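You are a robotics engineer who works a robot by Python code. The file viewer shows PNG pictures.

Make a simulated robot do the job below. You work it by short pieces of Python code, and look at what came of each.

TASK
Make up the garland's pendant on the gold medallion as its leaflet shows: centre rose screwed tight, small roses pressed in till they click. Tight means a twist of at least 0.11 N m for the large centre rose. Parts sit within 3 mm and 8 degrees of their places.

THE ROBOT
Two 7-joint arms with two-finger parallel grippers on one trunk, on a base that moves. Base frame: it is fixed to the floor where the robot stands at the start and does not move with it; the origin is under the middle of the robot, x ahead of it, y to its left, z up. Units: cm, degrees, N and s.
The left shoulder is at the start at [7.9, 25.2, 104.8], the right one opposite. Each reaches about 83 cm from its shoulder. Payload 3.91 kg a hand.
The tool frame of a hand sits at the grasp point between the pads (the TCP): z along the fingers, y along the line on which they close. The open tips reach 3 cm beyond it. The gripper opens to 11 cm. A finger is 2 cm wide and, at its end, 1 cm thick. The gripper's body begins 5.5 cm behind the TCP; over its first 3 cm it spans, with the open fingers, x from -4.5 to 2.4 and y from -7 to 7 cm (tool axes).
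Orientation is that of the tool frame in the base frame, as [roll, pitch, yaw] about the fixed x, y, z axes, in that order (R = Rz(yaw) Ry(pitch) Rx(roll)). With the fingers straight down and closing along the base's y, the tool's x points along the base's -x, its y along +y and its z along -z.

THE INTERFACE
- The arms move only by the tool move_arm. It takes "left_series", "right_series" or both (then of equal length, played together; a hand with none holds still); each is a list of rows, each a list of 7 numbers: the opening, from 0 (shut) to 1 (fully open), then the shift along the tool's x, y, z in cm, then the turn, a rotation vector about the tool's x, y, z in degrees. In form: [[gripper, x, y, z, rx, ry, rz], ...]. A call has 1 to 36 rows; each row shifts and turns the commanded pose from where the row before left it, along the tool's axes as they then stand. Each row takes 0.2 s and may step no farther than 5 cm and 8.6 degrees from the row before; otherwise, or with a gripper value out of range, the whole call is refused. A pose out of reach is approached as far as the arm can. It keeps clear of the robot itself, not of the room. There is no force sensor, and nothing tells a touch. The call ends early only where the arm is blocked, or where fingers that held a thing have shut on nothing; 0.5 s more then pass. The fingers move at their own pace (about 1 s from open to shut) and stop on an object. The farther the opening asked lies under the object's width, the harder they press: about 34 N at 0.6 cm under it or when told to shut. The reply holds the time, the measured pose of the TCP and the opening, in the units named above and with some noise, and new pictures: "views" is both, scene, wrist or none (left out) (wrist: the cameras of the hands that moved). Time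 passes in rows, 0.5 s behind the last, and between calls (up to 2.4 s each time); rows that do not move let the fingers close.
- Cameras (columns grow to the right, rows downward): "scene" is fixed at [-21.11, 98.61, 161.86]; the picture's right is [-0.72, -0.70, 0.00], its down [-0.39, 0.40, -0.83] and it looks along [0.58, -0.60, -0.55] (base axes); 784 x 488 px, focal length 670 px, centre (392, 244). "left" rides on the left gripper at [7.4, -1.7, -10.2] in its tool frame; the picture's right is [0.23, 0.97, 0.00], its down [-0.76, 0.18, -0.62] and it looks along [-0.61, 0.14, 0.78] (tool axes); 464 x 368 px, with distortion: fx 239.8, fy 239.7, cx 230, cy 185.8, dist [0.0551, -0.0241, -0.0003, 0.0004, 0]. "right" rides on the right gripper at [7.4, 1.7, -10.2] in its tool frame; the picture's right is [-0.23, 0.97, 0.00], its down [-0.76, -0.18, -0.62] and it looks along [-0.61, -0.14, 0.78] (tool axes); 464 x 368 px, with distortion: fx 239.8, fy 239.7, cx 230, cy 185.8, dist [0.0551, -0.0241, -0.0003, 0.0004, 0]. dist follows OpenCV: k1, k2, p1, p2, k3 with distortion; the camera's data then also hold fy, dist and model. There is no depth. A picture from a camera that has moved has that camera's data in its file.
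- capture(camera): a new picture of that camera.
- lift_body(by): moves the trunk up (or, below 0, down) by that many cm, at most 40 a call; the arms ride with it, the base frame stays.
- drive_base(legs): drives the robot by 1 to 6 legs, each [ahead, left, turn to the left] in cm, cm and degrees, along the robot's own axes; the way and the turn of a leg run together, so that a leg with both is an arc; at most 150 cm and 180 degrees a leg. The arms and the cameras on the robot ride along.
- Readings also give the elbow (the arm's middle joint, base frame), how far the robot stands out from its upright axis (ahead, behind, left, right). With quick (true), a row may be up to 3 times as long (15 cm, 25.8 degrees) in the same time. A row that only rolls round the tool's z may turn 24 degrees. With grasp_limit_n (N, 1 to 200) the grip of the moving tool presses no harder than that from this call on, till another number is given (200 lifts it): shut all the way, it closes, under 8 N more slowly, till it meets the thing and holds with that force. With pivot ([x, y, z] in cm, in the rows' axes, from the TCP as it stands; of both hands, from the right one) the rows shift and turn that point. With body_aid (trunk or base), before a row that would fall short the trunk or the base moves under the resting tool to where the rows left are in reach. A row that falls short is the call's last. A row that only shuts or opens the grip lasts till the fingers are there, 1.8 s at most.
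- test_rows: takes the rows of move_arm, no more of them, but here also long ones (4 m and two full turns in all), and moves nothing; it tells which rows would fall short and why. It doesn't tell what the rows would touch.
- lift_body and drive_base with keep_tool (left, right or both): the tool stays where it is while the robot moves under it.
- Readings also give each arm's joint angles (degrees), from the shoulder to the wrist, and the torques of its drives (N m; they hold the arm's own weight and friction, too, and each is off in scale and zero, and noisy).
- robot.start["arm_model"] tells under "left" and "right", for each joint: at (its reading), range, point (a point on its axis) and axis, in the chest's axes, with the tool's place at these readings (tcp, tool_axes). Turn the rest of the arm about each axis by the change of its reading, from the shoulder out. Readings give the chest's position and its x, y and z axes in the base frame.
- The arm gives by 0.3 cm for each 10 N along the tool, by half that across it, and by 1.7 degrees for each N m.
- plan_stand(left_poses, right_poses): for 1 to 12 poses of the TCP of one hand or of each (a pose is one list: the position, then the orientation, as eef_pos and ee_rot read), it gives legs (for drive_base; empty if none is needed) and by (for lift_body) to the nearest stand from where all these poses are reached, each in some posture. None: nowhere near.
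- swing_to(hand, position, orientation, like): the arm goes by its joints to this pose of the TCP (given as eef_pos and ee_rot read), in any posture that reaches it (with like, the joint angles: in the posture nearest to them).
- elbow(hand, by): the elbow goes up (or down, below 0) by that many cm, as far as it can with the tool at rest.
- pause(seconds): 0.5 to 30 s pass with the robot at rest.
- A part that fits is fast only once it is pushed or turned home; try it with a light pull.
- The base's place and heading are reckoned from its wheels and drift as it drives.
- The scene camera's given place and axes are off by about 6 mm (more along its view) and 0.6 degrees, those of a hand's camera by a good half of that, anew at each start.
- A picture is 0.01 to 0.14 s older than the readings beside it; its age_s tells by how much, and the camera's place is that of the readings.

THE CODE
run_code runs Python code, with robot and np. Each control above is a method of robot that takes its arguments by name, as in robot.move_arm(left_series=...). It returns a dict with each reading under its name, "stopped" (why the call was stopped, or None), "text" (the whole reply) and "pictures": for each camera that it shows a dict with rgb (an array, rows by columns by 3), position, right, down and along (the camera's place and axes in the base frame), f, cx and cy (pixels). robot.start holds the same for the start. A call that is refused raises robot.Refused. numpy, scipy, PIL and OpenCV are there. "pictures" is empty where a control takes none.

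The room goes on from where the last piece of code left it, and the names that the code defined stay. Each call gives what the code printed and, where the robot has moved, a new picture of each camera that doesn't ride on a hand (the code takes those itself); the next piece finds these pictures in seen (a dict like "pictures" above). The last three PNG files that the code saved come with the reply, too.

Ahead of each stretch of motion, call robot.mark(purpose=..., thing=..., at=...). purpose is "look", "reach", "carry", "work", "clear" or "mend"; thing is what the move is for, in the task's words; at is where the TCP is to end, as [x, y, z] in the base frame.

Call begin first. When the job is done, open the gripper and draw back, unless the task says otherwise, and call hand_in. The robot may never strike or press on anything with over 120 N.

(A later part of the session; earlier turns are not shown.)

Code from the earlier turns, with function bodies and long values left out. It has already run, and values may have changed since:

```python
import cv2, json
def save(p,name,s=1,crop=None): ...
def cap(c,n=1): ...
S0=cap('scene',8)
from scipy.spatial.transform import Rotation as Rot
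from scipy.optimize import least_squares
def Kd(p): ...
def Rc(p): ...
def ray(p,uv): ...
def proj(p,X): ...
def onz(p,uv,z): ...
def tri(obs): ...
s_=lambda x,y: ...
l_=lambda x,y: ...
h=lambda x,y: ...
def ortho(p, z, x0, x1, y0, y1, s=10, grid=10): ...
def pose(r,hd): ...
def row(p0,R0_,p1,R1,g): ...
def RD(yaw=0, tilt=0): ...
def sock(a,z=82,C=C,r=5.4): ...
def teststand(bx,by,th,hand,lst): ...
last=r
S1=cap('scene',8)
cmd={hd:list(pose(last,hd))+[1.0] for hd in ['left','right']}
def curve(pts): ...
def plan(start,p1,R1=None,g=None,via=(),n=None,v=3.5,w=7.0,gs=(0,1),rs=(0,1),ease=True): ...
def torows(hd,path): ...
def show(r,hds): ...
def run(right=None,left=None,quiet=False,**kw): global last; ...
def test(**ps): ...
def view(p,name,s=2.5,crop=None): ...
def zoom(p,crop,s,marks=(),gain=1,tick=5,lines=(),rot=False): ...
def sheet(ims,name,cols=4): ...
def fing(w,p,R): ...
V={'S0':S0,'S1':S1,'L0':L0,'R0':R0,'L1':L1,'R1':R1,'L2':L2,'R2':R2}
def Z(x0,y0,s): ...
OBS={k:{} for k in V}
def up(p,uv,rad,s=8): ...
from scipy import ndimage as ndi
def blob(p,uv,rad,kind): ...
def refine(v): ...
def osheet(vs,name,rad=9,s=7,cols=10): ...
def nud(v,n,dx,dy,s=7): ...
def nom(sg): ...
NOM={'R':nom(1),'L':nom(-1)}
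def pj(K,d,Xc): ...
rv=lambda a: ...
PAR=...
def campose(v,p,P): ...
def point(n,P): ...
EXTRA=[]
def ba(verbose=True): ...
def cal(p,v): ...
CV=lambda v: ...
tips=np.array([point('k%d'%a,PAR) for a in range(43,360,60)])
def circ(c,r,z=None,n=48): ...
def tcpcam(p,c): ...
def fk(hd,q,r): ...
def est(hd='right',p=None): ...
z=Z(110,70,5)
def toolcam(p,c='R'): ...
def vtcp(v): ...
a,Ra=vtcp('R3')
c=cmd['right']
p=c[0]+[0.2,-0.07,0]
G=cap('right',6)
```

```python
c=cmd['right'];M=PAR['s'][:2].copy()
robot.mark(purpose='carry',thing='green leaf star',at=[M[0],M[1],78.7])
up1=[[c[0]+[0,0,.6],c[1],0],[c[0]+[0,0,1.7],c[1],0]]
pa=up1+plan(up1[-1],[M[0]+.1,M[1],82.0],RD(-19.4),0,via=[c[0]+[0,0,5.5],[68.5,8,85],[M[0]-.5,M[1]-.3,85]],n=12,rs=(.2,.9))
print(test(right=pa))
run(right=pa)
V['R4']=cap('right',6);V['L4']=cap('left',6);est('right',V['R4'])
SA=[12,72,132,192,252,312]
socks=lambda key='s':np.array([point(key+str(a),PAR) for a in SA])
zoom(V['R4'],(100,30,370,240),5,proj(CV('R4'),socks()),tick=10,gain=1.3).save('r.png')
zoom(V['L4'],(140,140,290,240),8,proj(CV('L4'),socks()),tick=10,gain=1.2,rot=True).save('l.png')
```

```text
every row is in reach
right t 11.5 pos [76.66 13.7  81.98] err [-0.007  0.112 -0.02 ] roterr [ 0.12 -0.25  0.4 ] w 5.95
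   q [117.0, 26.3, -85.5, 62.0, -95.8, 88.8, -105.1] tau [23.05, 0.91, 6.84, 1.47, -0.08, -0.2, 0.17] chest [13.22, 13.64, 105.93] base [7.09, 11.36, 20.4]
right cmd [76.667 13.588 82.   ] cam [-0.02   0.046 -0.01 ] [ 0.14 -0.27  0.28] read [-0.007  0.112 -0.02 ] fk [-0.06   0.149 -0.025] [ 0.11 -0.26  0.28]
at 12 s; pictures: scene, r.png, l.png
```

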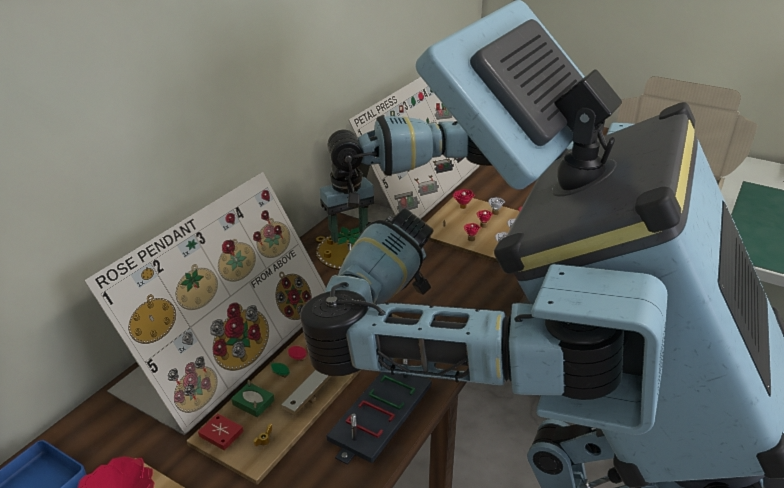

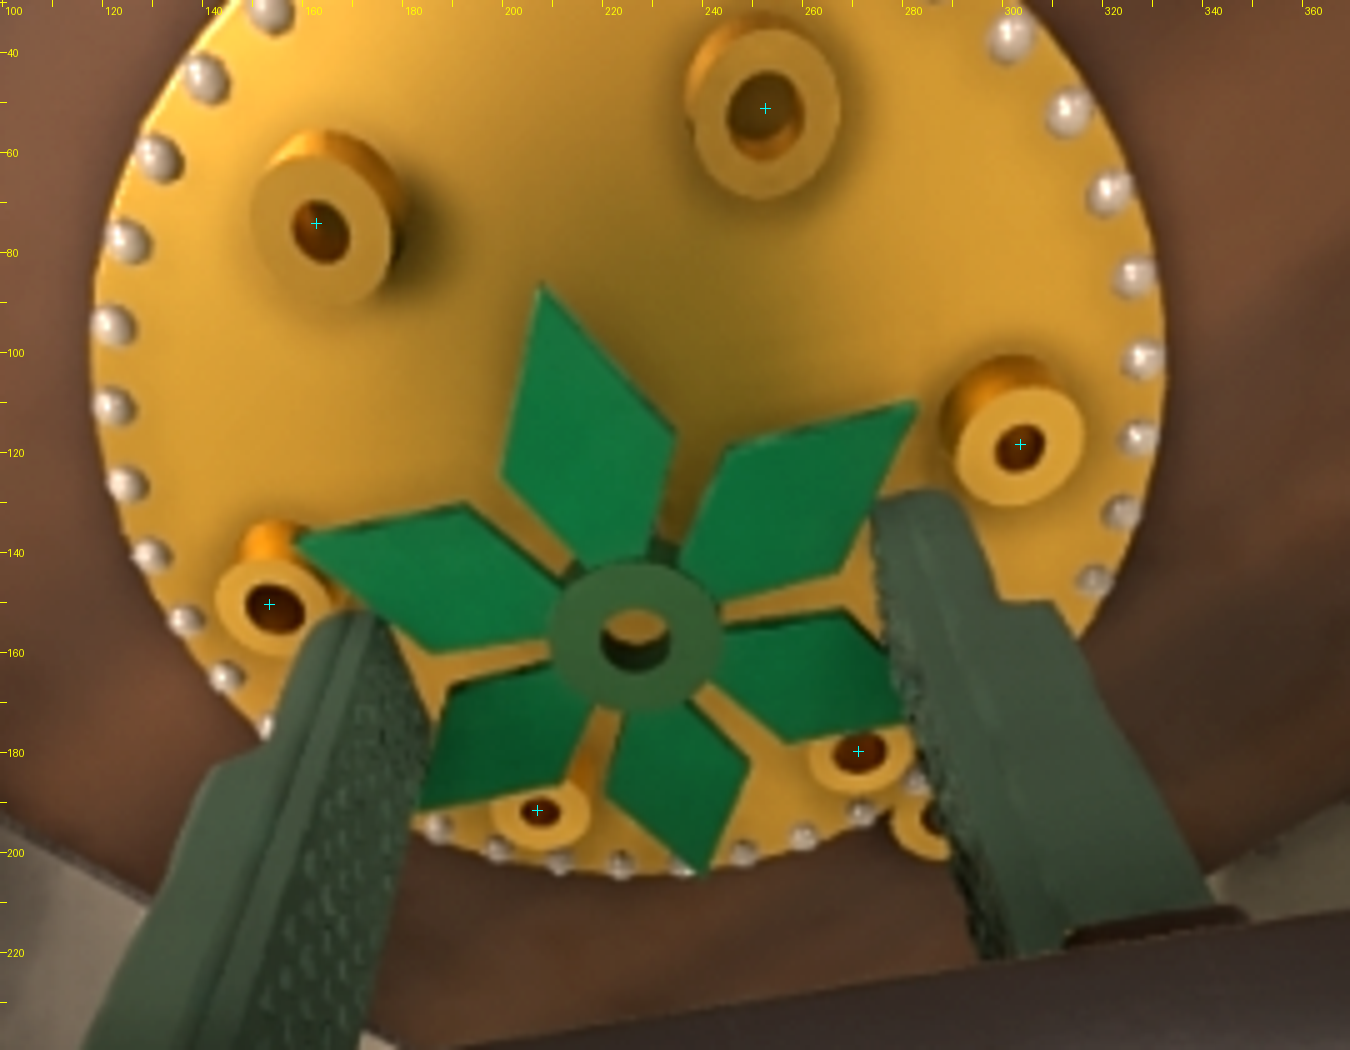

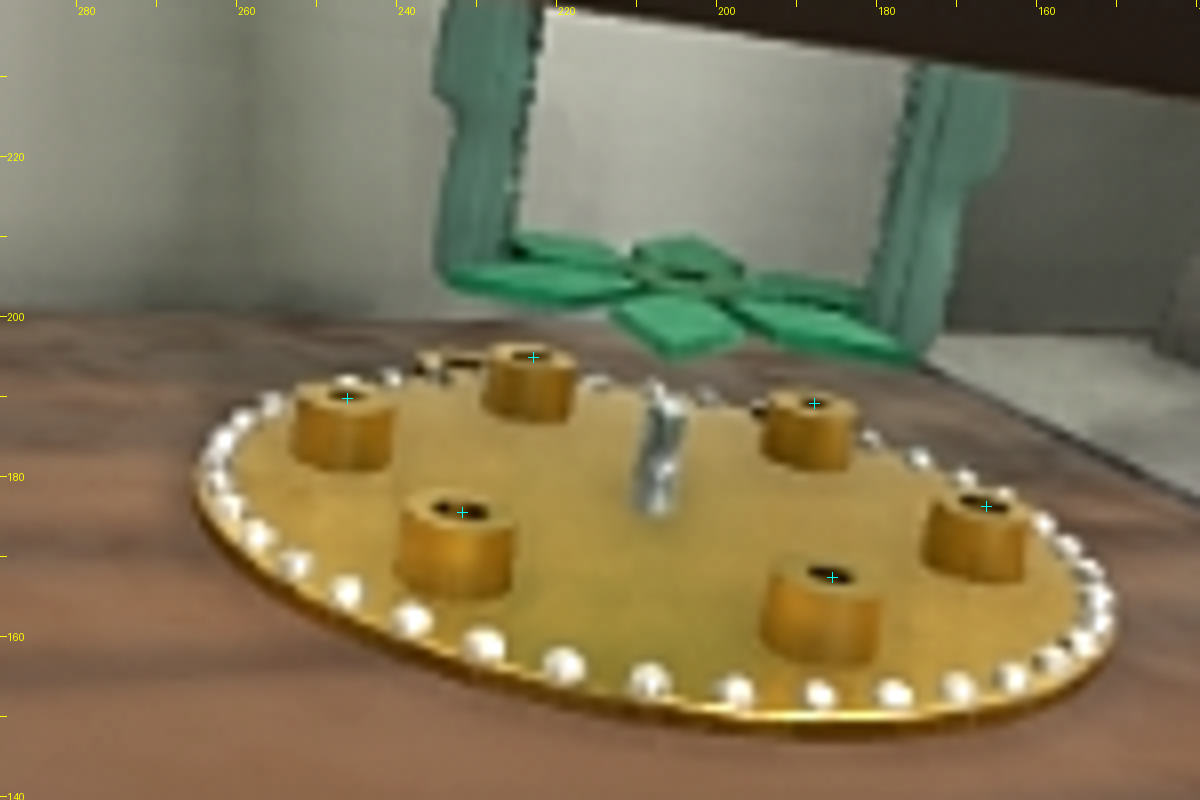

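```python
def samp(p,uv):
    uv=np.asarray(uv,np.float32);return cv2.remap(p['rgb'].astype(np.float32),uv[...,0],uv[...,1],cv2.INTER_CUBIC,borderMode=cv2.BORDER_REPLICATE)
def P3(p,X):
    X=np.asarray(X,float);return pj(*Kd(p),(X.reshape(-1,3)-p['position'])@Rc(p)).reshape(X.shape[:-1]+(2,))
def fitcirc(p,c,r,dr=.16,sign=1,fixr=False,it=2):
    c=np.array(c,float);a=np.linspace(0,2*np.pi,48,endpoint=False);e=np.stack([np.cos(a),np.sin(a),0*a],1)
    for _ in range(it):
        rs=r+np.linspace(-dr,dr,41);X=c+rs[None,:,None]*e[:,None,:]
        I=samp(p,P3(p,X));g=np.gradient(ndi.gaussian_filter1d(I,2,axis=1),axis=1)
        g=g.sum(-1)*sign if sign else np.linalg.norm(g,axis=-1)
        k=g.argmax(1);pts=X[np.arange(48),k,:2];w=g.max(1);ok=(k>1)&(k<39)&(w>.2*np.median(w))
        s=least_squares(lambda x:np.linalg.norm(pts[ok]-x[:2],axis=1)-(r if fixr else x[2]),[c[0],c[1],r],loss='cauchy',f_scale=.015)
        c[:2]=s.x[:2];r=r if fixr else s.x[2]
    return c,r,float((np.abs(s.fun)<.025).sum()/48)
HR={12:.42,132:.42,252:.42,72:.32,192:.32,312:.32}
def socket_obs(v,key='s',which=SA,minq=.55):
    p=CV(v);OBS.setdefault(v,{})
    for a in which:
        c0=point(key+str(a),PAR);uv=proj(p,c0)
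        if not(6<uv[0]<458 and 6<uv[1]<260): continue
        c,r,q=fitcirc(p,c0,HR[a],dr=.2);ok=q>minq and abs(r-HR[a])<.05
        print(a,(c-c0)[:2],'r %.3f q %.2f'%(r,q),ok)
        if ok: OBS[v][key+str(a)]=tuple(proj(p,c))
socket_obs('R4')
ba(False);print({k:PAR[k] for k in['s','mR','nR4','fing']})
a,Ra=vtcp('R4');tc=toolcam(V['R4'])
z=Z(100,30,5)
kt=[z(541,286),z(920,402),z(703,879),z(293,544)];ka=[0,60,180,300]
def fstar(x,tc=tc): return (P3(tc,np.array([[x[0]+4.258*np.cos(np.radians(k+x[3])),x[1]+4.258*np.sin(np.radians(k+x[3])),x[2]] for k in ka]))-kt).ravel()
s=least_squares(fstar,[0,0,2.6,0]);print('star in tool',s.x,s.fun.round(1))
print('hole',fitcirc(tc,[s.x[0],s.x[1],s.x[2]-.17],.45,sign=0))
print('tcp',a,'hole bottom',a+Ra.apply([s.x[0],s.x[1],3.1]),'stud',PAR['s'],Ra.as_euler('xyz',degrees=True))
# stud size from left view
z=lambda x,y:(290-x/8-.5,240-y/8-.5)
def onplane(p,uv,c):
    o,v=ray(p,uv);n=np.r_[c[:2]-o[:2],0];n/=np.linalg.norm(n);X=o+v*((np.r_[c[:2],0]-o)@n)/(v@n);return np.round([(X[:2]-c[:2])@[-n[1],n[0]],X[2]],2)
for uv in [(648,402),(688,402),(635,508),(678,512),(686,274)]: print(onplane(CV('L4'),z(*uv),PAR['s']))
for uv in [(393,572),(513,584)]: print(onplane(CV('L4'),z(*uv),point('s132',PAR)))
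```

```text
12 [0.053 0.005] r 0.438 q 0.90 True
72 [ 0.053 -0.027] r 0.340 q 1.00 True
132 [ 0.084 -0.041] r 0.447 q 1.00 True
192 [ 0.112 -0.021] r 0.346 q 1.00 True
252 [0.112 0.   ] r 0.436 q 1.00 True
312 [0.074 0.011] r 0.338 q 0.98 True
{'s': array([76.635, 13.581, 76.517,  5.481, -1.371]), 'mR': array([ 0.15 , -0.224, -0.299,  0.053,  0.218,  0.205]), 'nR4': array([-0.027,  0.014,  0.005,  0.011,  0.011, -0.011]), 'fing': array([0.975, 2.963, 0.076])}
star in tool [0.037 0.035 2.603 0.142] [ 0.   0.   0.   0.4  0.4 -0.4 -0.4 -0.1]
hole (array([0.037, 0.015, 2.433]), np.float64(0.44854031164277053), 0.9166666666666666)
tcp [76.617 13.648 81.993] hole bottom [76.608 13.702 78.893] stud [76.635 13.581 76.517  5.481 -1.371] [179.769   0.191 160.868]
[ 0.35 77.35]
[-0.31 77.47]
[ 0.27 75.44]
[-0.46 75.5 ]
[ 0.08 79.63]
[ 0.92 75.44]
[-0.89 75.51]
at 12 s; pictures: none, as the robot has not moved
```

```python
HR={12:.44,132:.44,252:.44,72:.34,192:.34,312:.34}
c=cmd['right']
run(right=plan(c,c[0]+[0.03,-0.10,-1.25],n=2))
def medfit(p,key='s',which=SA,verbose=True,free='xya'):
    # medallion pose from socket holes in one calibrated view
    obs=[]
    for a in which:
        c0=point(key+str(a),PAR);uv=proj(p,c0)
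        if not(8<uv[0]<456 and 8<uv[1]<250): continue
        c,r,q=fitcirc(p,c0,HR[a],dr=.22,it=3)
        if q>.55 and abs(r-HR[a])<.04: obs.append((a,c))
    c0=PAR[key]
    def f(x): return np.concatenate([point(key+str(a),{key:[x[0],x[1],c0[2],c0[3],x[2]]})[:2]-c[:2] for a,c in obs]+[[(x[2]-c0[4])*.01]])
    s=least_squares(f,[c0[0],c0[1],c0[4]])
    if verbose: print('medallion',s.x,'from',[a for a,_ in obs],'res %.3f'%np.abs(s.fun).max())
    return s.x
g=cap('right',4);a,Ra=est('right',g);m=medfit(cal(g,'R'))
hb=a+Ra.apply([.037,.02,3.1]);print('hole',hb,'err',hb[:2]-m[:2])
zoom(g,(100,30,370,240),3,tick=10,gain=1.3).save('r.png')
zoom(cap('left',4),(140,140,290,240),6,tick=10,gain=1.2,rot=True).save('l.png')
```

```text
right t 12.3 pos [76.49 13.51 80.91] err [-0.207  0.022  0.16 ] roterr [ 0.22 -0.29  0.3 ] w 5.95
   q [116.0, 26.7, -85.7, 62.4, -96.3, 87.7, -105.0] tau [22.62, 0.83, 6.57, 1.21, -0.06, -0.17, 0.21] chest [13.22, 13.64, 105.93] base [7.09, 11.37, 20.4]
right cmd [76.697 13.488 80.75 ] cam [-0.178 -0.018  0.172] [ 0.17 -0.31  0.2 ] read [-0.207  0.022  0.16 ] fk [-0.143  0.026  0.145] [ 0.19 -0.37  0.22]
medallion [76.662 13.582 -1.404] from [12, 72, 132, 192, 252, 312] res 0.034
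hole [76.507 13.51  77.822] err [-0.155 -0.073]
at 12 s; pictures: scene, r.png, l.png
```

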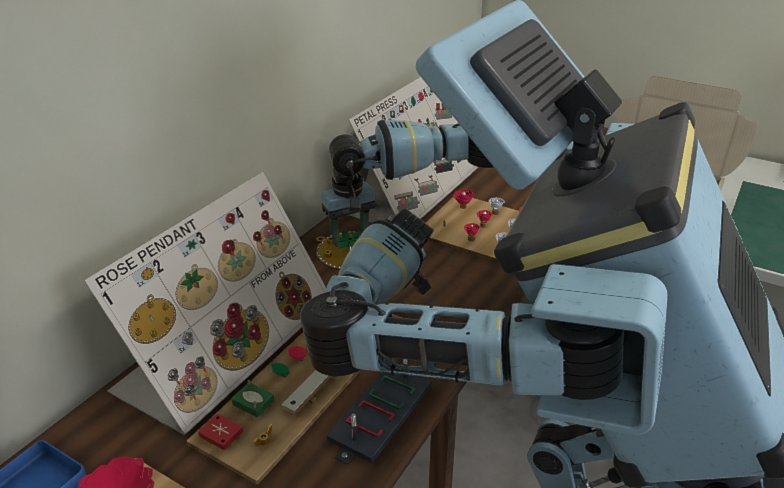

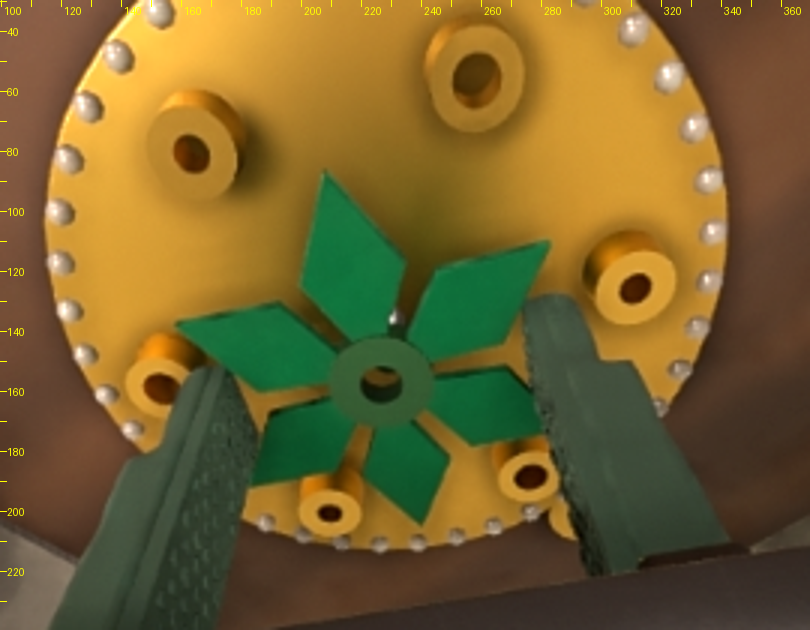

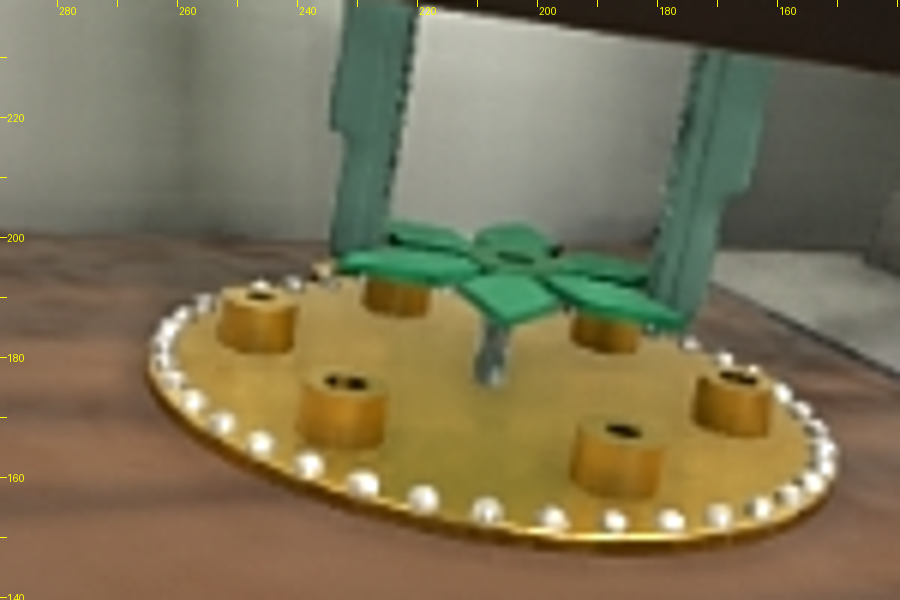

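```python
c=cmd['right'];p=c[0]+[.16,.07,0]
run(right=[[p+[0,0,-dz],c[1],0] for dz in (.15,.5,1.0,1.6,2.0,2.2)])
g=cap('right',4);a,Ra=est('right',g);m=medfit(cal(g,'R'))
hb=a+Ra.apply([.037,.02,3.1]);print('hole',hb,'err',hb[:2]-m[:2])
zoom(g,(100,30,370,240),4,kt,tick=10,gain=1.3).save('r.png')
zoom(cap('left',4),(140,140,290,240),6,tick=10,gain=1.2,rot=True).save('l.png')
```

```text
right t 13.8 pos [76.84 13.6  78.52] err [-0.017  0.042 -0.03 ] roterr [ 0.22 -0.29  0.4 ] w 5.95
   q [114.1, 25.7, -86.2, 60.2, -97.1, 85.5, -106.2] tau [23.18, 0.41, 6.3, 1.02, -0.09, 0.01, 0.17] chest [13.21, 13.65, 105.94] base [7.09, 11.37, 20.4]
right cmd [76.857 13.558 78.55 ] cam [ 0.058 -0.113  0.067] [ 0.24 -0.3   0.32] read [-0.017  0.042 -0.03 ] fk [-0.041  0.084  0.073] [ 0.25 -0.35  0.34]
medallion [76.908 13.543 -1.321] from [12, 72, 192, 252, 312] res 0.030
hole [76.903 13.488 75.517] err [-0.005 -0.055]
at 14 s; pictures: scene, r.png, l.png
```

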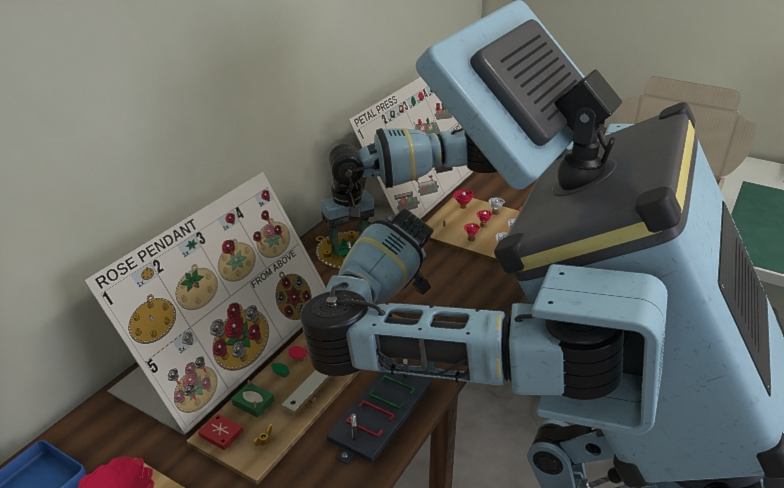

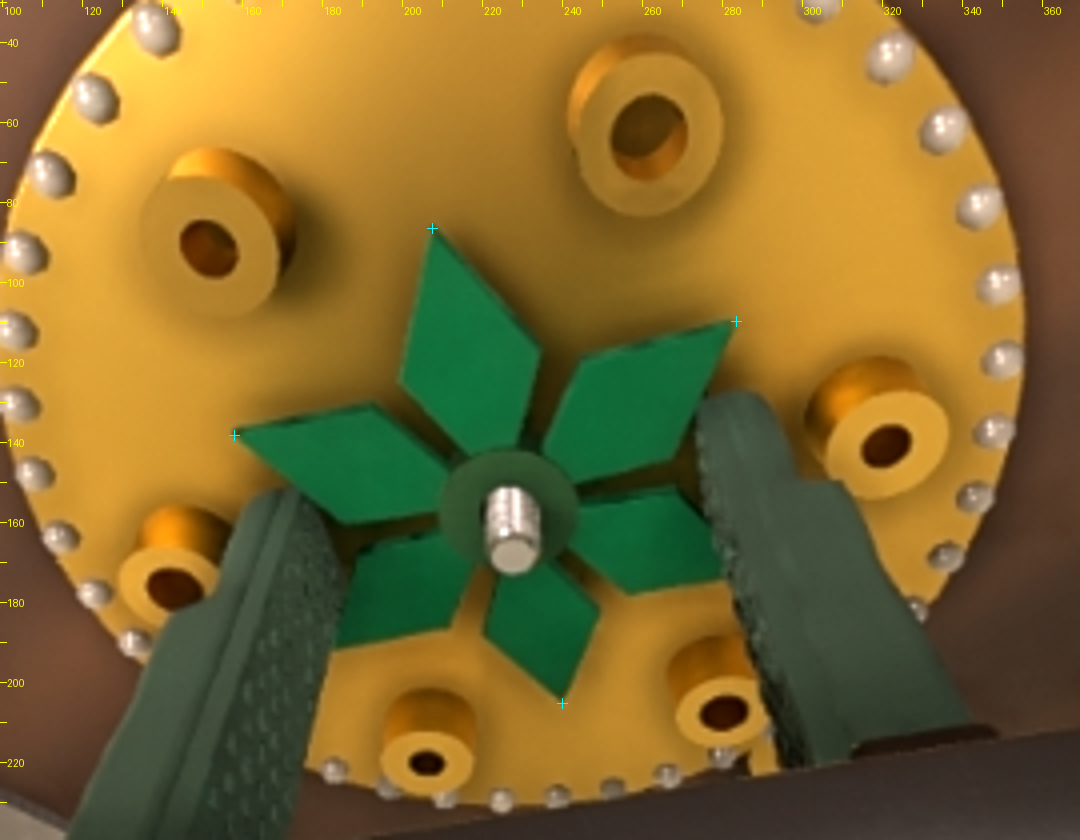

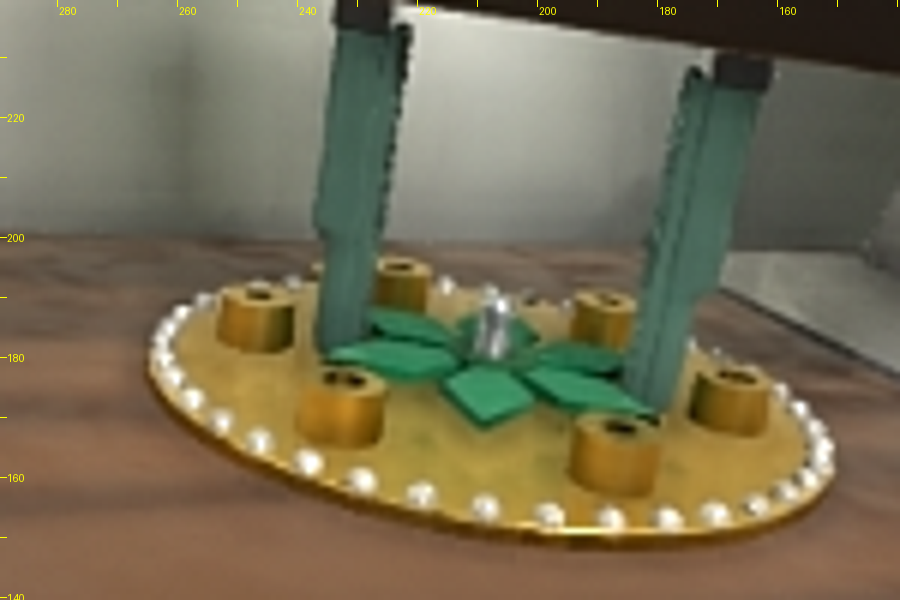

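```python
c=cmd['right'];B=PAR['big'].copy()
robot.mark(purpose='clear',thing='green leaf star',at=list(c[0]+[0,0,4]))
run(right=[[c[0],c[1],.6]]+[[c[0]+[-.05,0,dz],c[1],.6] for dz in (.7,2.0,4.0)])
V['R5']=cap('right',6);V['L5']=cap('left',6);est('right',V['R5']);medfit(CV('R5'))
c=cmd['right']
robot.mark(purpose='reach',thing='large centre rose',at=[B[0],B[1],81])
pa=plan(c,[B[0]+.1,B[1],85.5],RD(12),.66,via=[[73,12,87],[66,0,88],[B[0]-.5,B[1]+1,88]],n=13,rs=(.15,.9))
print(test(right=pa));run(right=pa)
V['R6']=cap('right',6);est('right',V['R6'])
zoom(V['R5'],(100,20,370,240),4,tick=10,gain=1.3).save('r5.png')
zoom(V['R6'],(0,0,464,260),3,proj(CV('R6'),[PAR[n] for n in ['big','r1','r2','w3','tB']]),tick=10,gain=1.2).save('r.png')
```

```text
right t 15.5 pos [76.66 13.77 82.9 ] err [-0.147  0.212  0.35 ] roterr [-0.03 -0.09 -0.  ] w 6.56
   q [117.6, 25.9, -85.0, 61.2, -95.6, 89.8, -105.4] tau [23.6, -0.65, 6.68, 0.5, 0.09, -0.04, 0.19] chest [13.21, 13.65, 105.94] base [7.09, 11.37, 20.4]
right cmd [76.807 13.558 82.55 ] cam [0.038 0.198 0.244] [ 0.1 -0.1  0.1] read [-0.147  0.212  0.35 ] fk [-0.039  0.278  0.259] [ 0.07 -0.1   0.14]
medallion [76.822 13.535 -1.115] from [12, 72, 132, 192, 252, 312] res 0.006
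every row is in reach
right t 18.4 pos [ 68.86 -18.53  85.55] err [-0.133  0.146  0.05 ] roterr [ 0.02 -0.1  -0.1 ] w 7.17
   q [114.8, 78.5, -80.7, 99.1, -91.5, 91.3, -151.3] tau [12.38, 2.36, 7.74, 0.74, -0.17, -0.12, 0.22] chest [13.27, 13.6, 105.77] base [7.09, 11.37, 20.4]
right cmd [ 68.993 -18.676  85.5  ] cam [-0.164  0.133  0.012] [ 0.03 -0.01 -0.08] read [-0.133  0.146  0.05 ] fk [-0.157  0.216 -0.038] [ 0.03 -0.11 -0.01]
at 18 s; pictures: scene, r5.png, r.png
```

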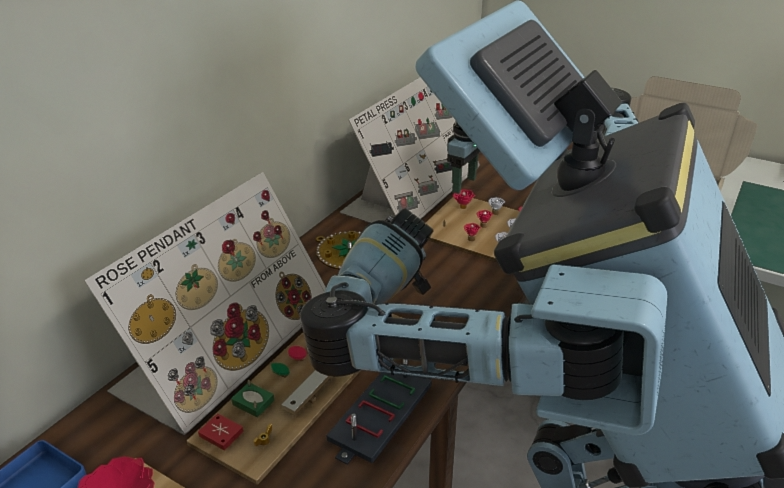

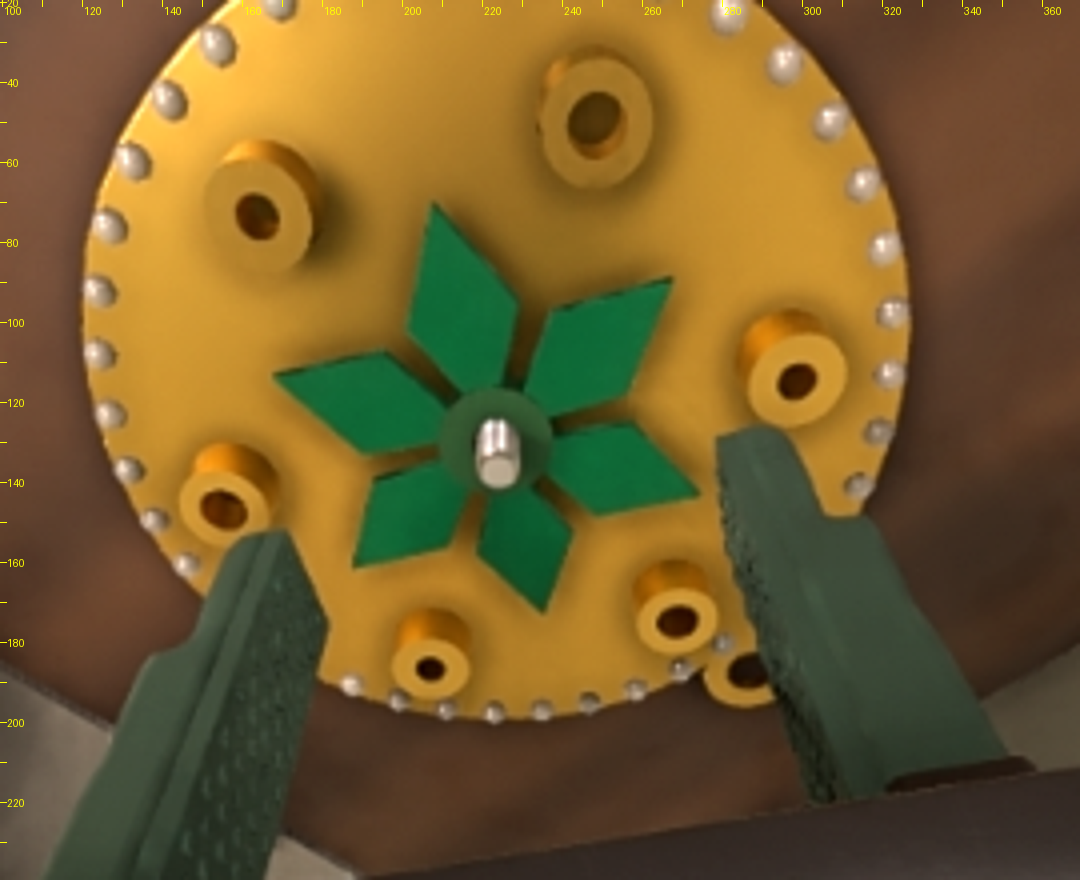

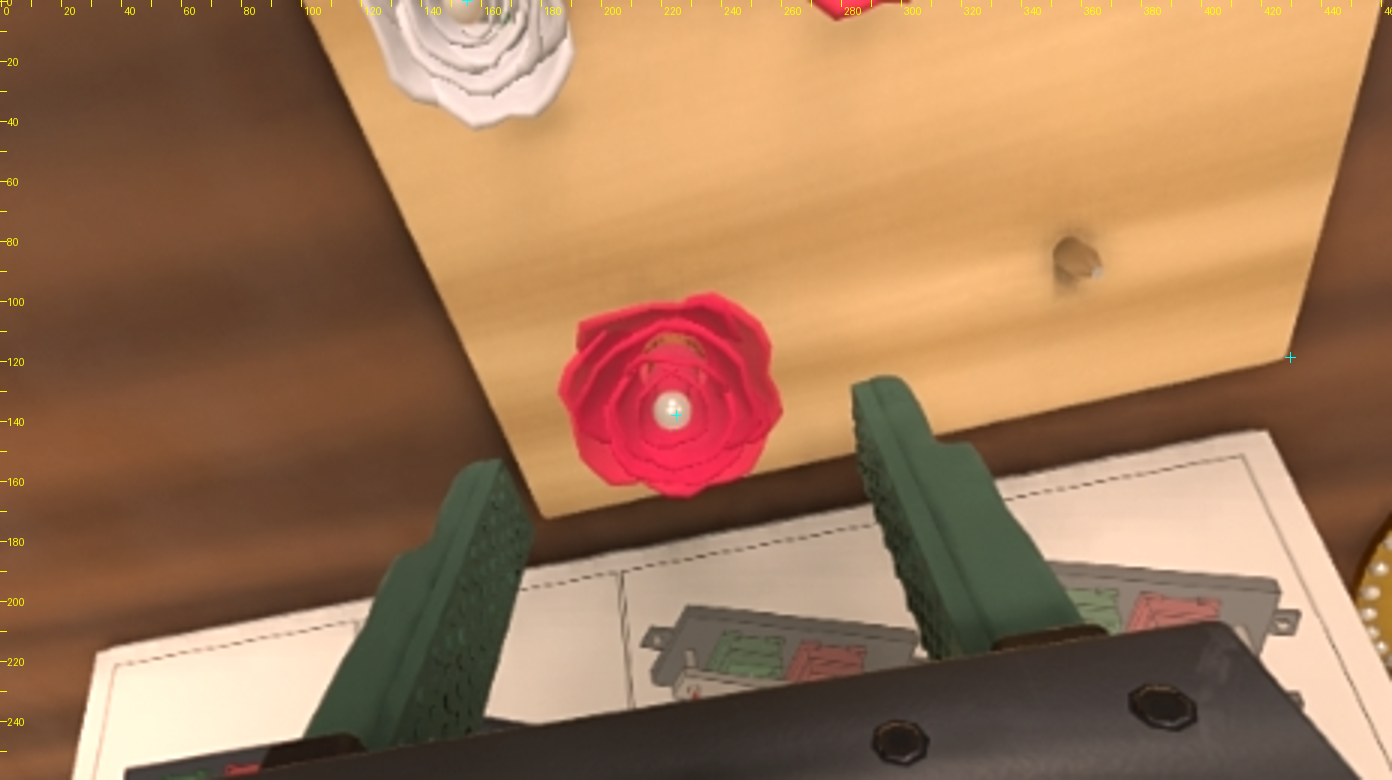

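```python
z=Z(0,0,3)
OBS['R6']=dict(big=blob(V['R6'],z(672,410),11,'pearl'),tB=z(1287,359),lf2=z(1268,430))
PAR['sa']=np.array([76.822,13.535,76.517,5.481,-1.115])
socket_obs('R5','sa')
OBS['L5']={'sa%d'%a:blob(V['L5'],proj(CV('L5'),point('sa%d'%a,PAR)),9,'dark') for a in SA}
EXTRA.append(lambda P:(P['sa'][2:4]-P['s'][2:4])/.003)
osheet(['R6','L5'],'o.png',rad=10,s=9,cols=5)
ba()
zoom(V['R6'],(175,85,275,175),10,[proj(CV('R6'),[*PAR['big'][:2],zz]) for zz in (76.2,77.4,80.3)],lines=[proj(CV('R6'),circ(PAR['big'],2.5,79.8))],gain=1).save('r.png')
zoom(S0,(445,182,505,232),16,gain=1.5,marks=[proj(CV('S0'),[*PAR[n][:2],zz]) for zz in (76.2,77.2,78.2,79.2,80.2) for n in('big','r2','w3')]).save('s.png')
```

```text
12 [ 0.004 -0.001] r 0.443 q 0.98 True
72 [-0.002  0.004] r 0.341 q 1.00 True
132 [-0.002  0.004] r 0.444 q 0.79 True
192 [-0.     0.002] r 0.343 q 1.00 True
252 [ 0.002 -0.004] r 0.444 q 1.00 True
312 [-0.002 -0.002] r 0.336 q 0.96 True
S0 rms 0.17 {} 
S1 rms 0.34 {'lf2': (0.0, -0.9)} 
L0 rms 0.21 {} [ 0.     0.009 -0.058 -0.013  0.005 -0.013]
R0 rms 0.21 {} [-0.002 -0.003  0.024 -0.049 -0.046 -0.019]
L1 rms 0.02 {} [ 0.05   0.003  0.031 -0.012 -0.103  0.041]
R1 rms 0.22 {'uB': (-0.8, -0.1)} [-0.027 -0.024  0.018  0.038  0.055 -0.013]
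L2 rms 0.09 {} [-0.01  -0.019 -0.018  0.001  0.025 -0.025]
R2 rms 0.19 {} [ 0.031 -0.041  0.033 -0.01  -0.039 -0.036]
R3 rms 0.24 {} [ 0.     0.023 -0.019  0.012  0.006  0.009]
R4 rms 0.08 {} [-0.026  0.015  0.01   0.011  0.009 -0.013]
R6 rms 0.18 {} [0.002 0.019 0.002 0.001 0.005 0.027]
R5 rms 0.03 {} [-0.001 -0.015  0.001 -0.009  0.001 -0.003]
L5 rms 0.17 {} [ 0.001  0.015 -0.009  0.002  0.005  0.017]
fing R [[0.2, -0.2], [0.2, 0.1], [-0.1, 0.5], [0.1, -0.4], [-0.3, -0.1], [0.1, 0.6], [-0.5, -0.0], [0.2, -0.8]]
fing L [[-0.0, -0.0], [0.1, -0.1], [0.1, -0.1], [-0.1, 0.5]]
mR [ 0.145 -0.211 -0.295  0.065  0.233  0.194] +- [0.04 0.06 0.09 0.15 0.13 0.08]
mL [ 0.563 -0.086  0.499  0.284 -0.12   0.06 ] +- [0.04 0.06 0.09 0.13 0.13 0.11]
mS [-0.31  -0.133 -0.916  0.161 -0.101  0.613] +- [0.52 0.51 0.38 0.19 0.19 0.13]
odo [-0.04   0.151 -0.433] +- [0.13 0.22 0.18]
fing [0.974 2.947 0.07 ] +- [0.01 0.08 0.03]
s [76.646 13.575 76.522  5.483 -1.364] +- [0.06 0.04 0.08 0.01 0.12]
k [66.665 -8.544 76.653  4.277 -0.2  ] +- [0.07 0.04 0.12 0.03 0.2 ]
uA [49.603 23.209 76.976] +- [0.42 0.56 1.39]
dh [57.317 30.962 77.455] +- [0.1  0.07 0.15]
r2 [ 59.659 -15.233  79.804] +- [0.06 0.07 0.11]
tB [69.787 -1.533 76.118] +- [0.06 0.04 0.1 ]
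lf2 [72.399 -0.442 75.453] +- [0.08 0.06 0.12]
dh2 [62.056 28.776 77.414] +- [0.17 0.08 0.12]
uB [64.354 26.92  76.175] +- [0.18 0.07 0.13]
r1 [58.116 -8.407 79.813] +- [0.06 0.05 0.11]
w3 [ 61.212 -22.079  79.799] +- [0.07 0.1  0.11]
w2 [ 51.813 -16.993  79.807] +- [0.09 0.09 0.11]
tA [45.646 -6.975 76.045] +- [0.11 0.1  0.27]
bar [50.614 38.383 78.006] +- [0.1  0.1  0.16]
ds [59.721 29.877 77.438] +- [0.1  0.06 0.09]
r3 [ 53.464 -23.876  79.807] +- [0.11 0.1  0.12]
w1 [ 50.257 -10.147  79.811] +- [0.08 0.07 0.11]
big [ 68.818 -18.74   80.187] +- [0.08 0.05 0.14]
sa [76.827 13.513 76.522  5.483 -1.097] +- [0.06 0.05 0.08 0.01 0.14]
at 18 s; pictures: o.png, r.png, s.png
```

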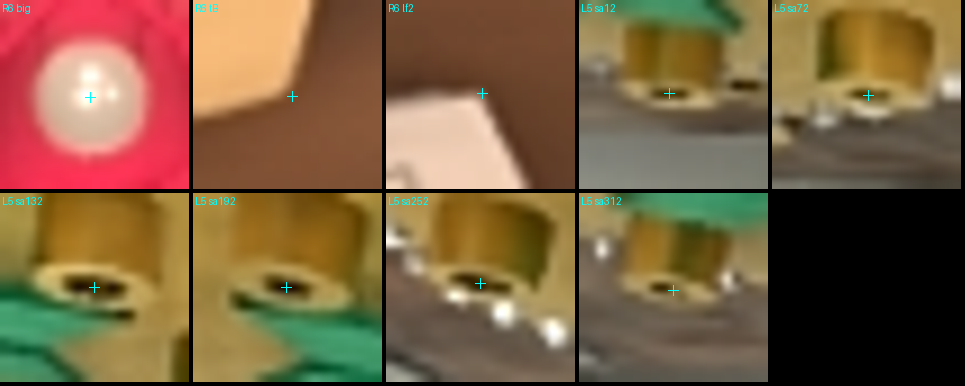

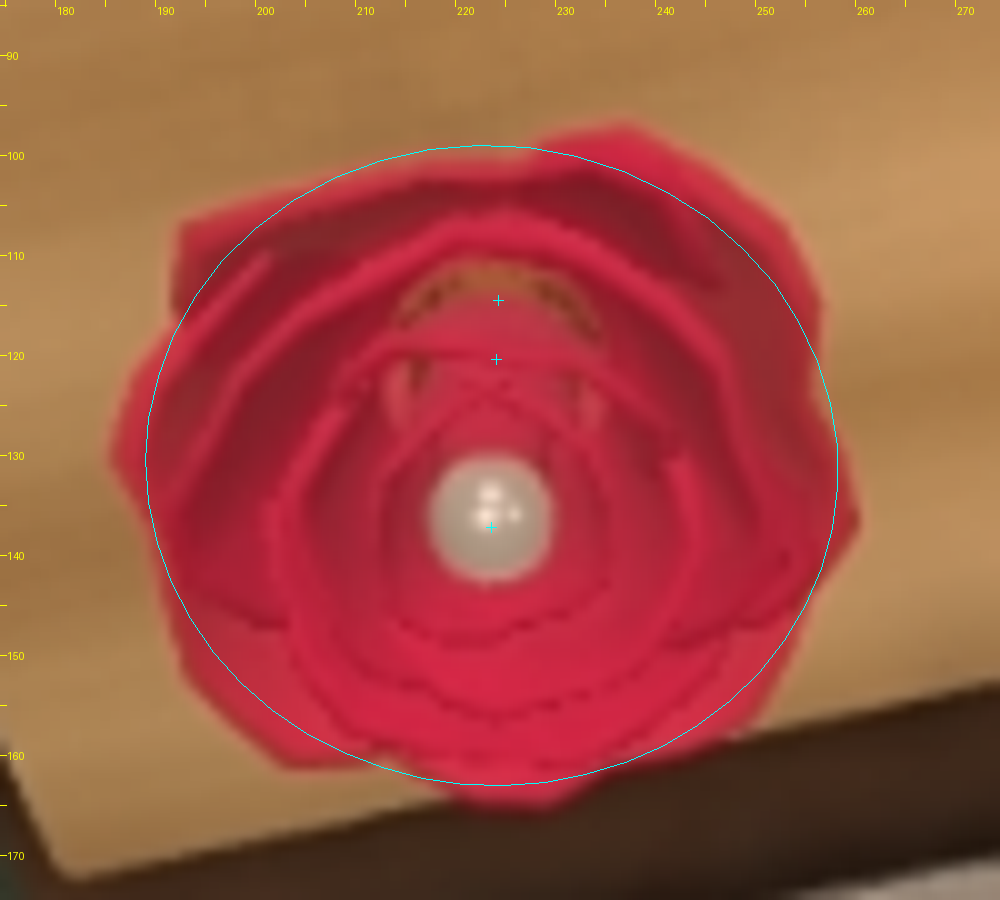

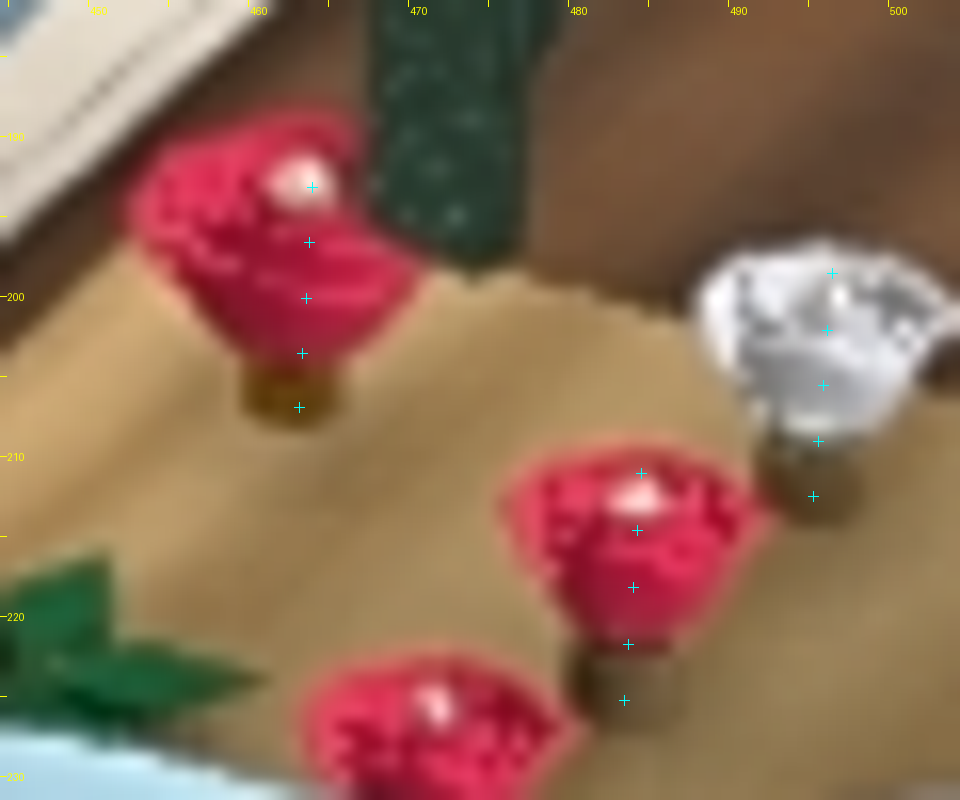

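```python
B=PAR['big'].copy();c=cmd['right']
run(right=plan(c,[B[0]+.16,B[1]-.14,80.8],g=.6,n=4))
V['R7']=cap('right',6);est('right',V['R7'])
OBS['R7']=dict(big=blob(V['R7'],proj(CV('R7'),B),14,'pearl'))
zoom(V['R7'],(0,0,464,260),3,[OBS['R7']['big']],tick=10,gain=1.2).save('r.png')
ba(False);a,Ra=vtcp('R7');print(PAR['big'],a,Ra.inv().apply(PAR['big']-a),PAR['nR7'])
```

```text
right t 19.8 pos [ 68.94 -18.83  80.91] err [-0.038  0.05   0.11 ] roterr [ 0. -0.  0.] w 6.57
   q [113.5, 78.3, -86.9, 98.0, -92.8, 84.1, -151.9] tau [12.64, 1.68, 8.52, 0.67, -0.02, -0.11, 0.12] chest [13.27, 13.6, 105.75] base [7.09, 11.37, 20.4]
right cmd [ 68.978 -18.88   80.8  ] cam [-0.099  0.05   0.203] [-0.14 -0.02  0.01] read [-0.038  0.05   0.11 ] fk [-0.087  0.061  0.058] [-0.04  0.07 -0.06]
[ 68.806 -18.716  80.22 ] [ 68.871 -18.849  80.997] [0.036 0.145 0.777] [-0.007 -0.016 -0.005 -0.007  0.004 -0.005]
at 20 s; pictures: scene, r.png
```

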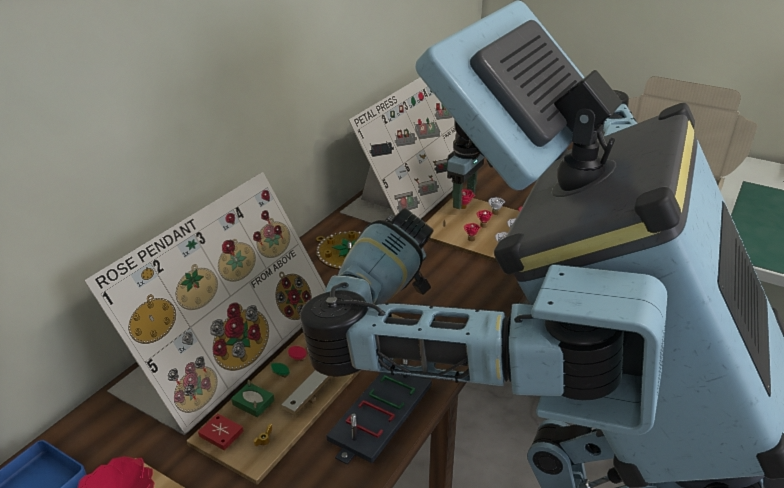

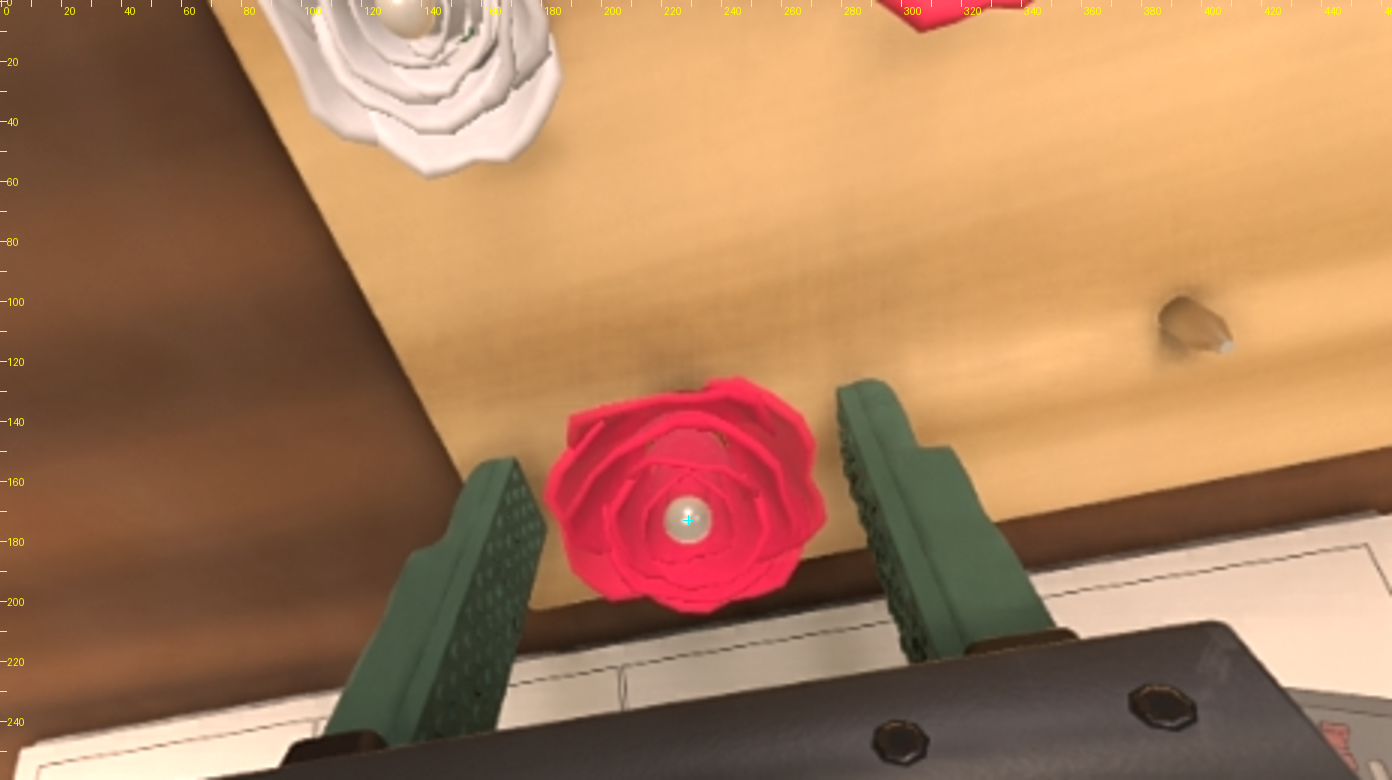

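```python
c=cmd['right'];p=c[0]+c[1].apply([.03,.14,0])
run(right=[[p,c[1],.55],[p,c[1],0]],grasp_limit_n=20)
GB=cap('right',6);est('right',GB)
uv=blob(GB,OBS['R7']['big'],14,'pearl');print(uv,onz(toolcam(GB),uv,.75))
zoom(GB,(130,100,330,230),6,[uv],tick=10,gain=1.1).save('r.png')
```

```text
right t 20.7 pos [ 68.75 -18.52  80.91] err [-0.17  0.23  0.11] roterr [ 0. -0.  0.] w 5.16
   q [113.4, 78.2, -86.8, 98.2, -92.9, 84.1, -151.6] tau [12.17, 2.46, 7.92, 0.59, -0.04, -0.11, 0.21] chest [13.27, 13.6, 105.75] base [7.09, 11.36, 20.4]
right cmd [ 68.92 -18.75  80.8 ] cam [0.07  0.04  0.052] [-0.05 -0.02 -0.02] read [-0.17  0.23  0.11] fk [-0.065  0.09   0.045] [-0.06  0.03 -0.06]
(np.float64(226.567697377067), np.float64(172.7623216143289)) [0.086 0.028 0.75 ]
at 21 s; pictures: scene, r.png
```

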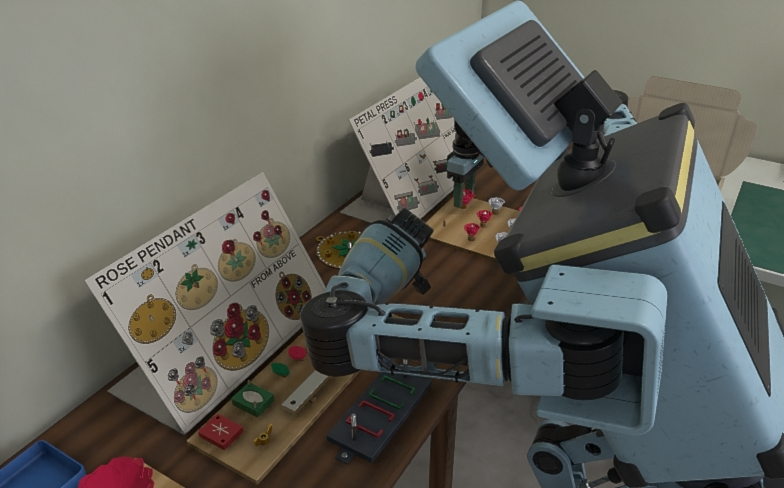

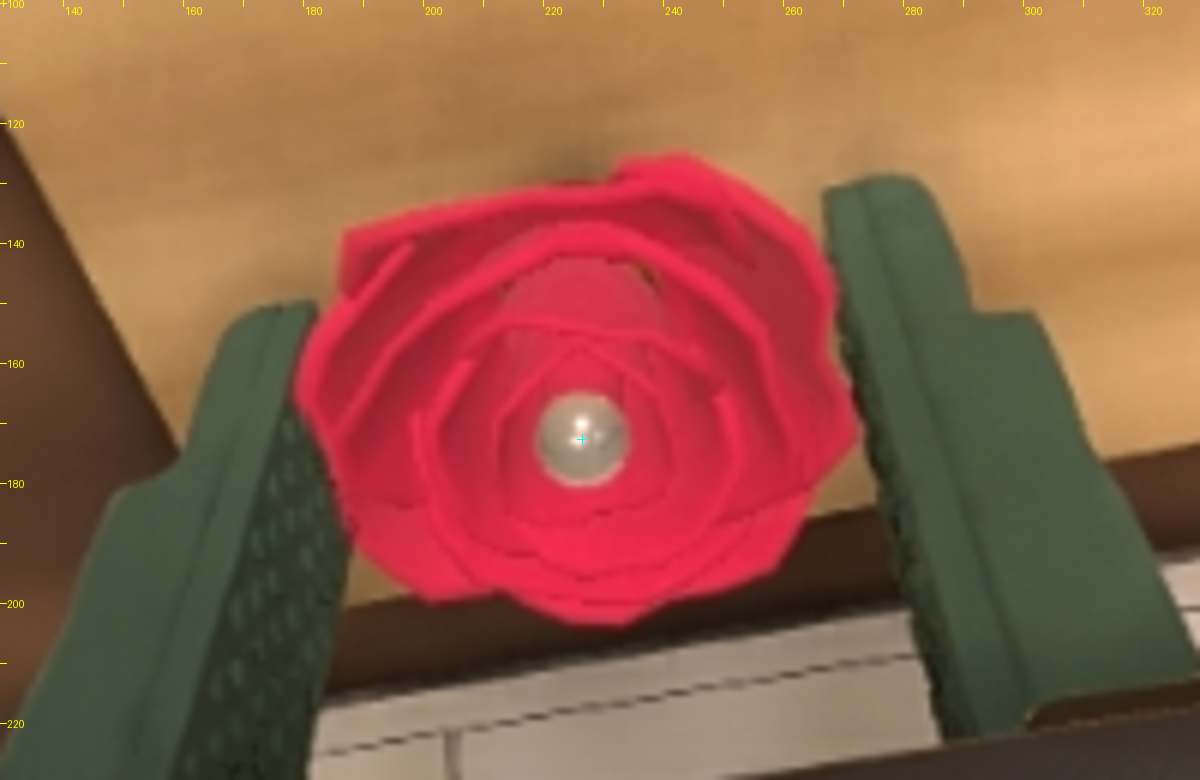

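```python
M=PAR['sa'][:2].copy()
z=lambda x,y:(290-x/8-.5,240-y/8-.5)
w=[onz(CV('L4'),z(*uv),75) for uv in [(5,308),(400,319),(900,331)]];print(w)
w=[onz(CV('S0'),Z(300,160,5)(*uv),75) for uv in [(5,385),(180,255),(300,162)]];print(w,[(q[:2]-M)@[np.cos(.225),np.sin(.225)] for q in w])
a,Ra=vtcp('L1')
ls=[proj(CV('S1'),a+Ra.apply([[x,-1.7*x/7.4,zz] for zz in(-7,-15)])) for x in (7.4,9,10,11)]+[proj(CV('S1'),a+Ra.apply([[x,-1.7*x/7.4,zz] for x in(5,11)])) for zz in (-8,-10,-12,-14)]
zoom(S1,(355,165,425,235),12,lines=ls,gain=1.6).save('s.png')
ang=-19.0;u=np.array([np.cos(np.radians(ang)),np.sin(np.radians(ang)),0]);RH=RD(ang,44)
def lefthold(dz): return np.r_[M,75.47+dz]-u*6.9-RH.apply([1,0,2.95])
c=cmd['right']
up1=[[c[0]+[0,0,.6],c[1],0],[c[0]+[0,0,1.7],c[1],0]]
pa=up1+plan(up1[-1],[M[0]+.1,M[1]+.0,82.9],RD(38),0,via=[c[0]+[0,0,5.5],[66,-2,87],[M[0]-1.5,M[1]-.5,87]],n=14,rs=(.35,.95))
pl_=[cmd['left']]*5+plan(cmd['left'],lefthold(.7),RH,.42,via=[lefthold(3)-u],n=10)
print(lefthold(0),test(right=pa,left=pl_))
pb=[[pa[-1][0]-[0,0,2],RD(y),0] for y in range(38,-290,-20)]
print(test(right=pa+pb,left=pl_+[[lefthold(0),RH,.42]]*(len(pa+pb)-len(pl_))))
```

```text
[array([88.402, 24.751, 75.   ]), array([90.158, 15.774, 75.   ]), array([93.029,  1.773, 75.   ])]
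[array([89.819, 17.432, 75.   ]), array([92.851,  3.371, 75.   ]), array([95.469, -7.629, 75.   ])] [np.float64(13.541415283681184), np.float64(13.360184929179159), np.float64(13.457522992399053)]
Traceback (most recent call last):
  File "code29", line 15, in <module>
    print(lefthold(0),test(right=pa,left=pl_))
                      ~~~~^^^^^^^^^^^^^^^^^^^
  File "code12", line 45, in test
    def test(**ps): return robot.test_rows(**{k+'_series':torows(k,v) for k,v in ps.items()})['text']
                           ~~~~~~~~~~~~~~~^^^^^^^^^^^^^^^^^^^^^^^^^^^^^^^^^^^^^^^^^^^^^^^^^^^
Refused: give rows for one hand, or as many for the one as for the other
at 21 s; pictures: s.png
```

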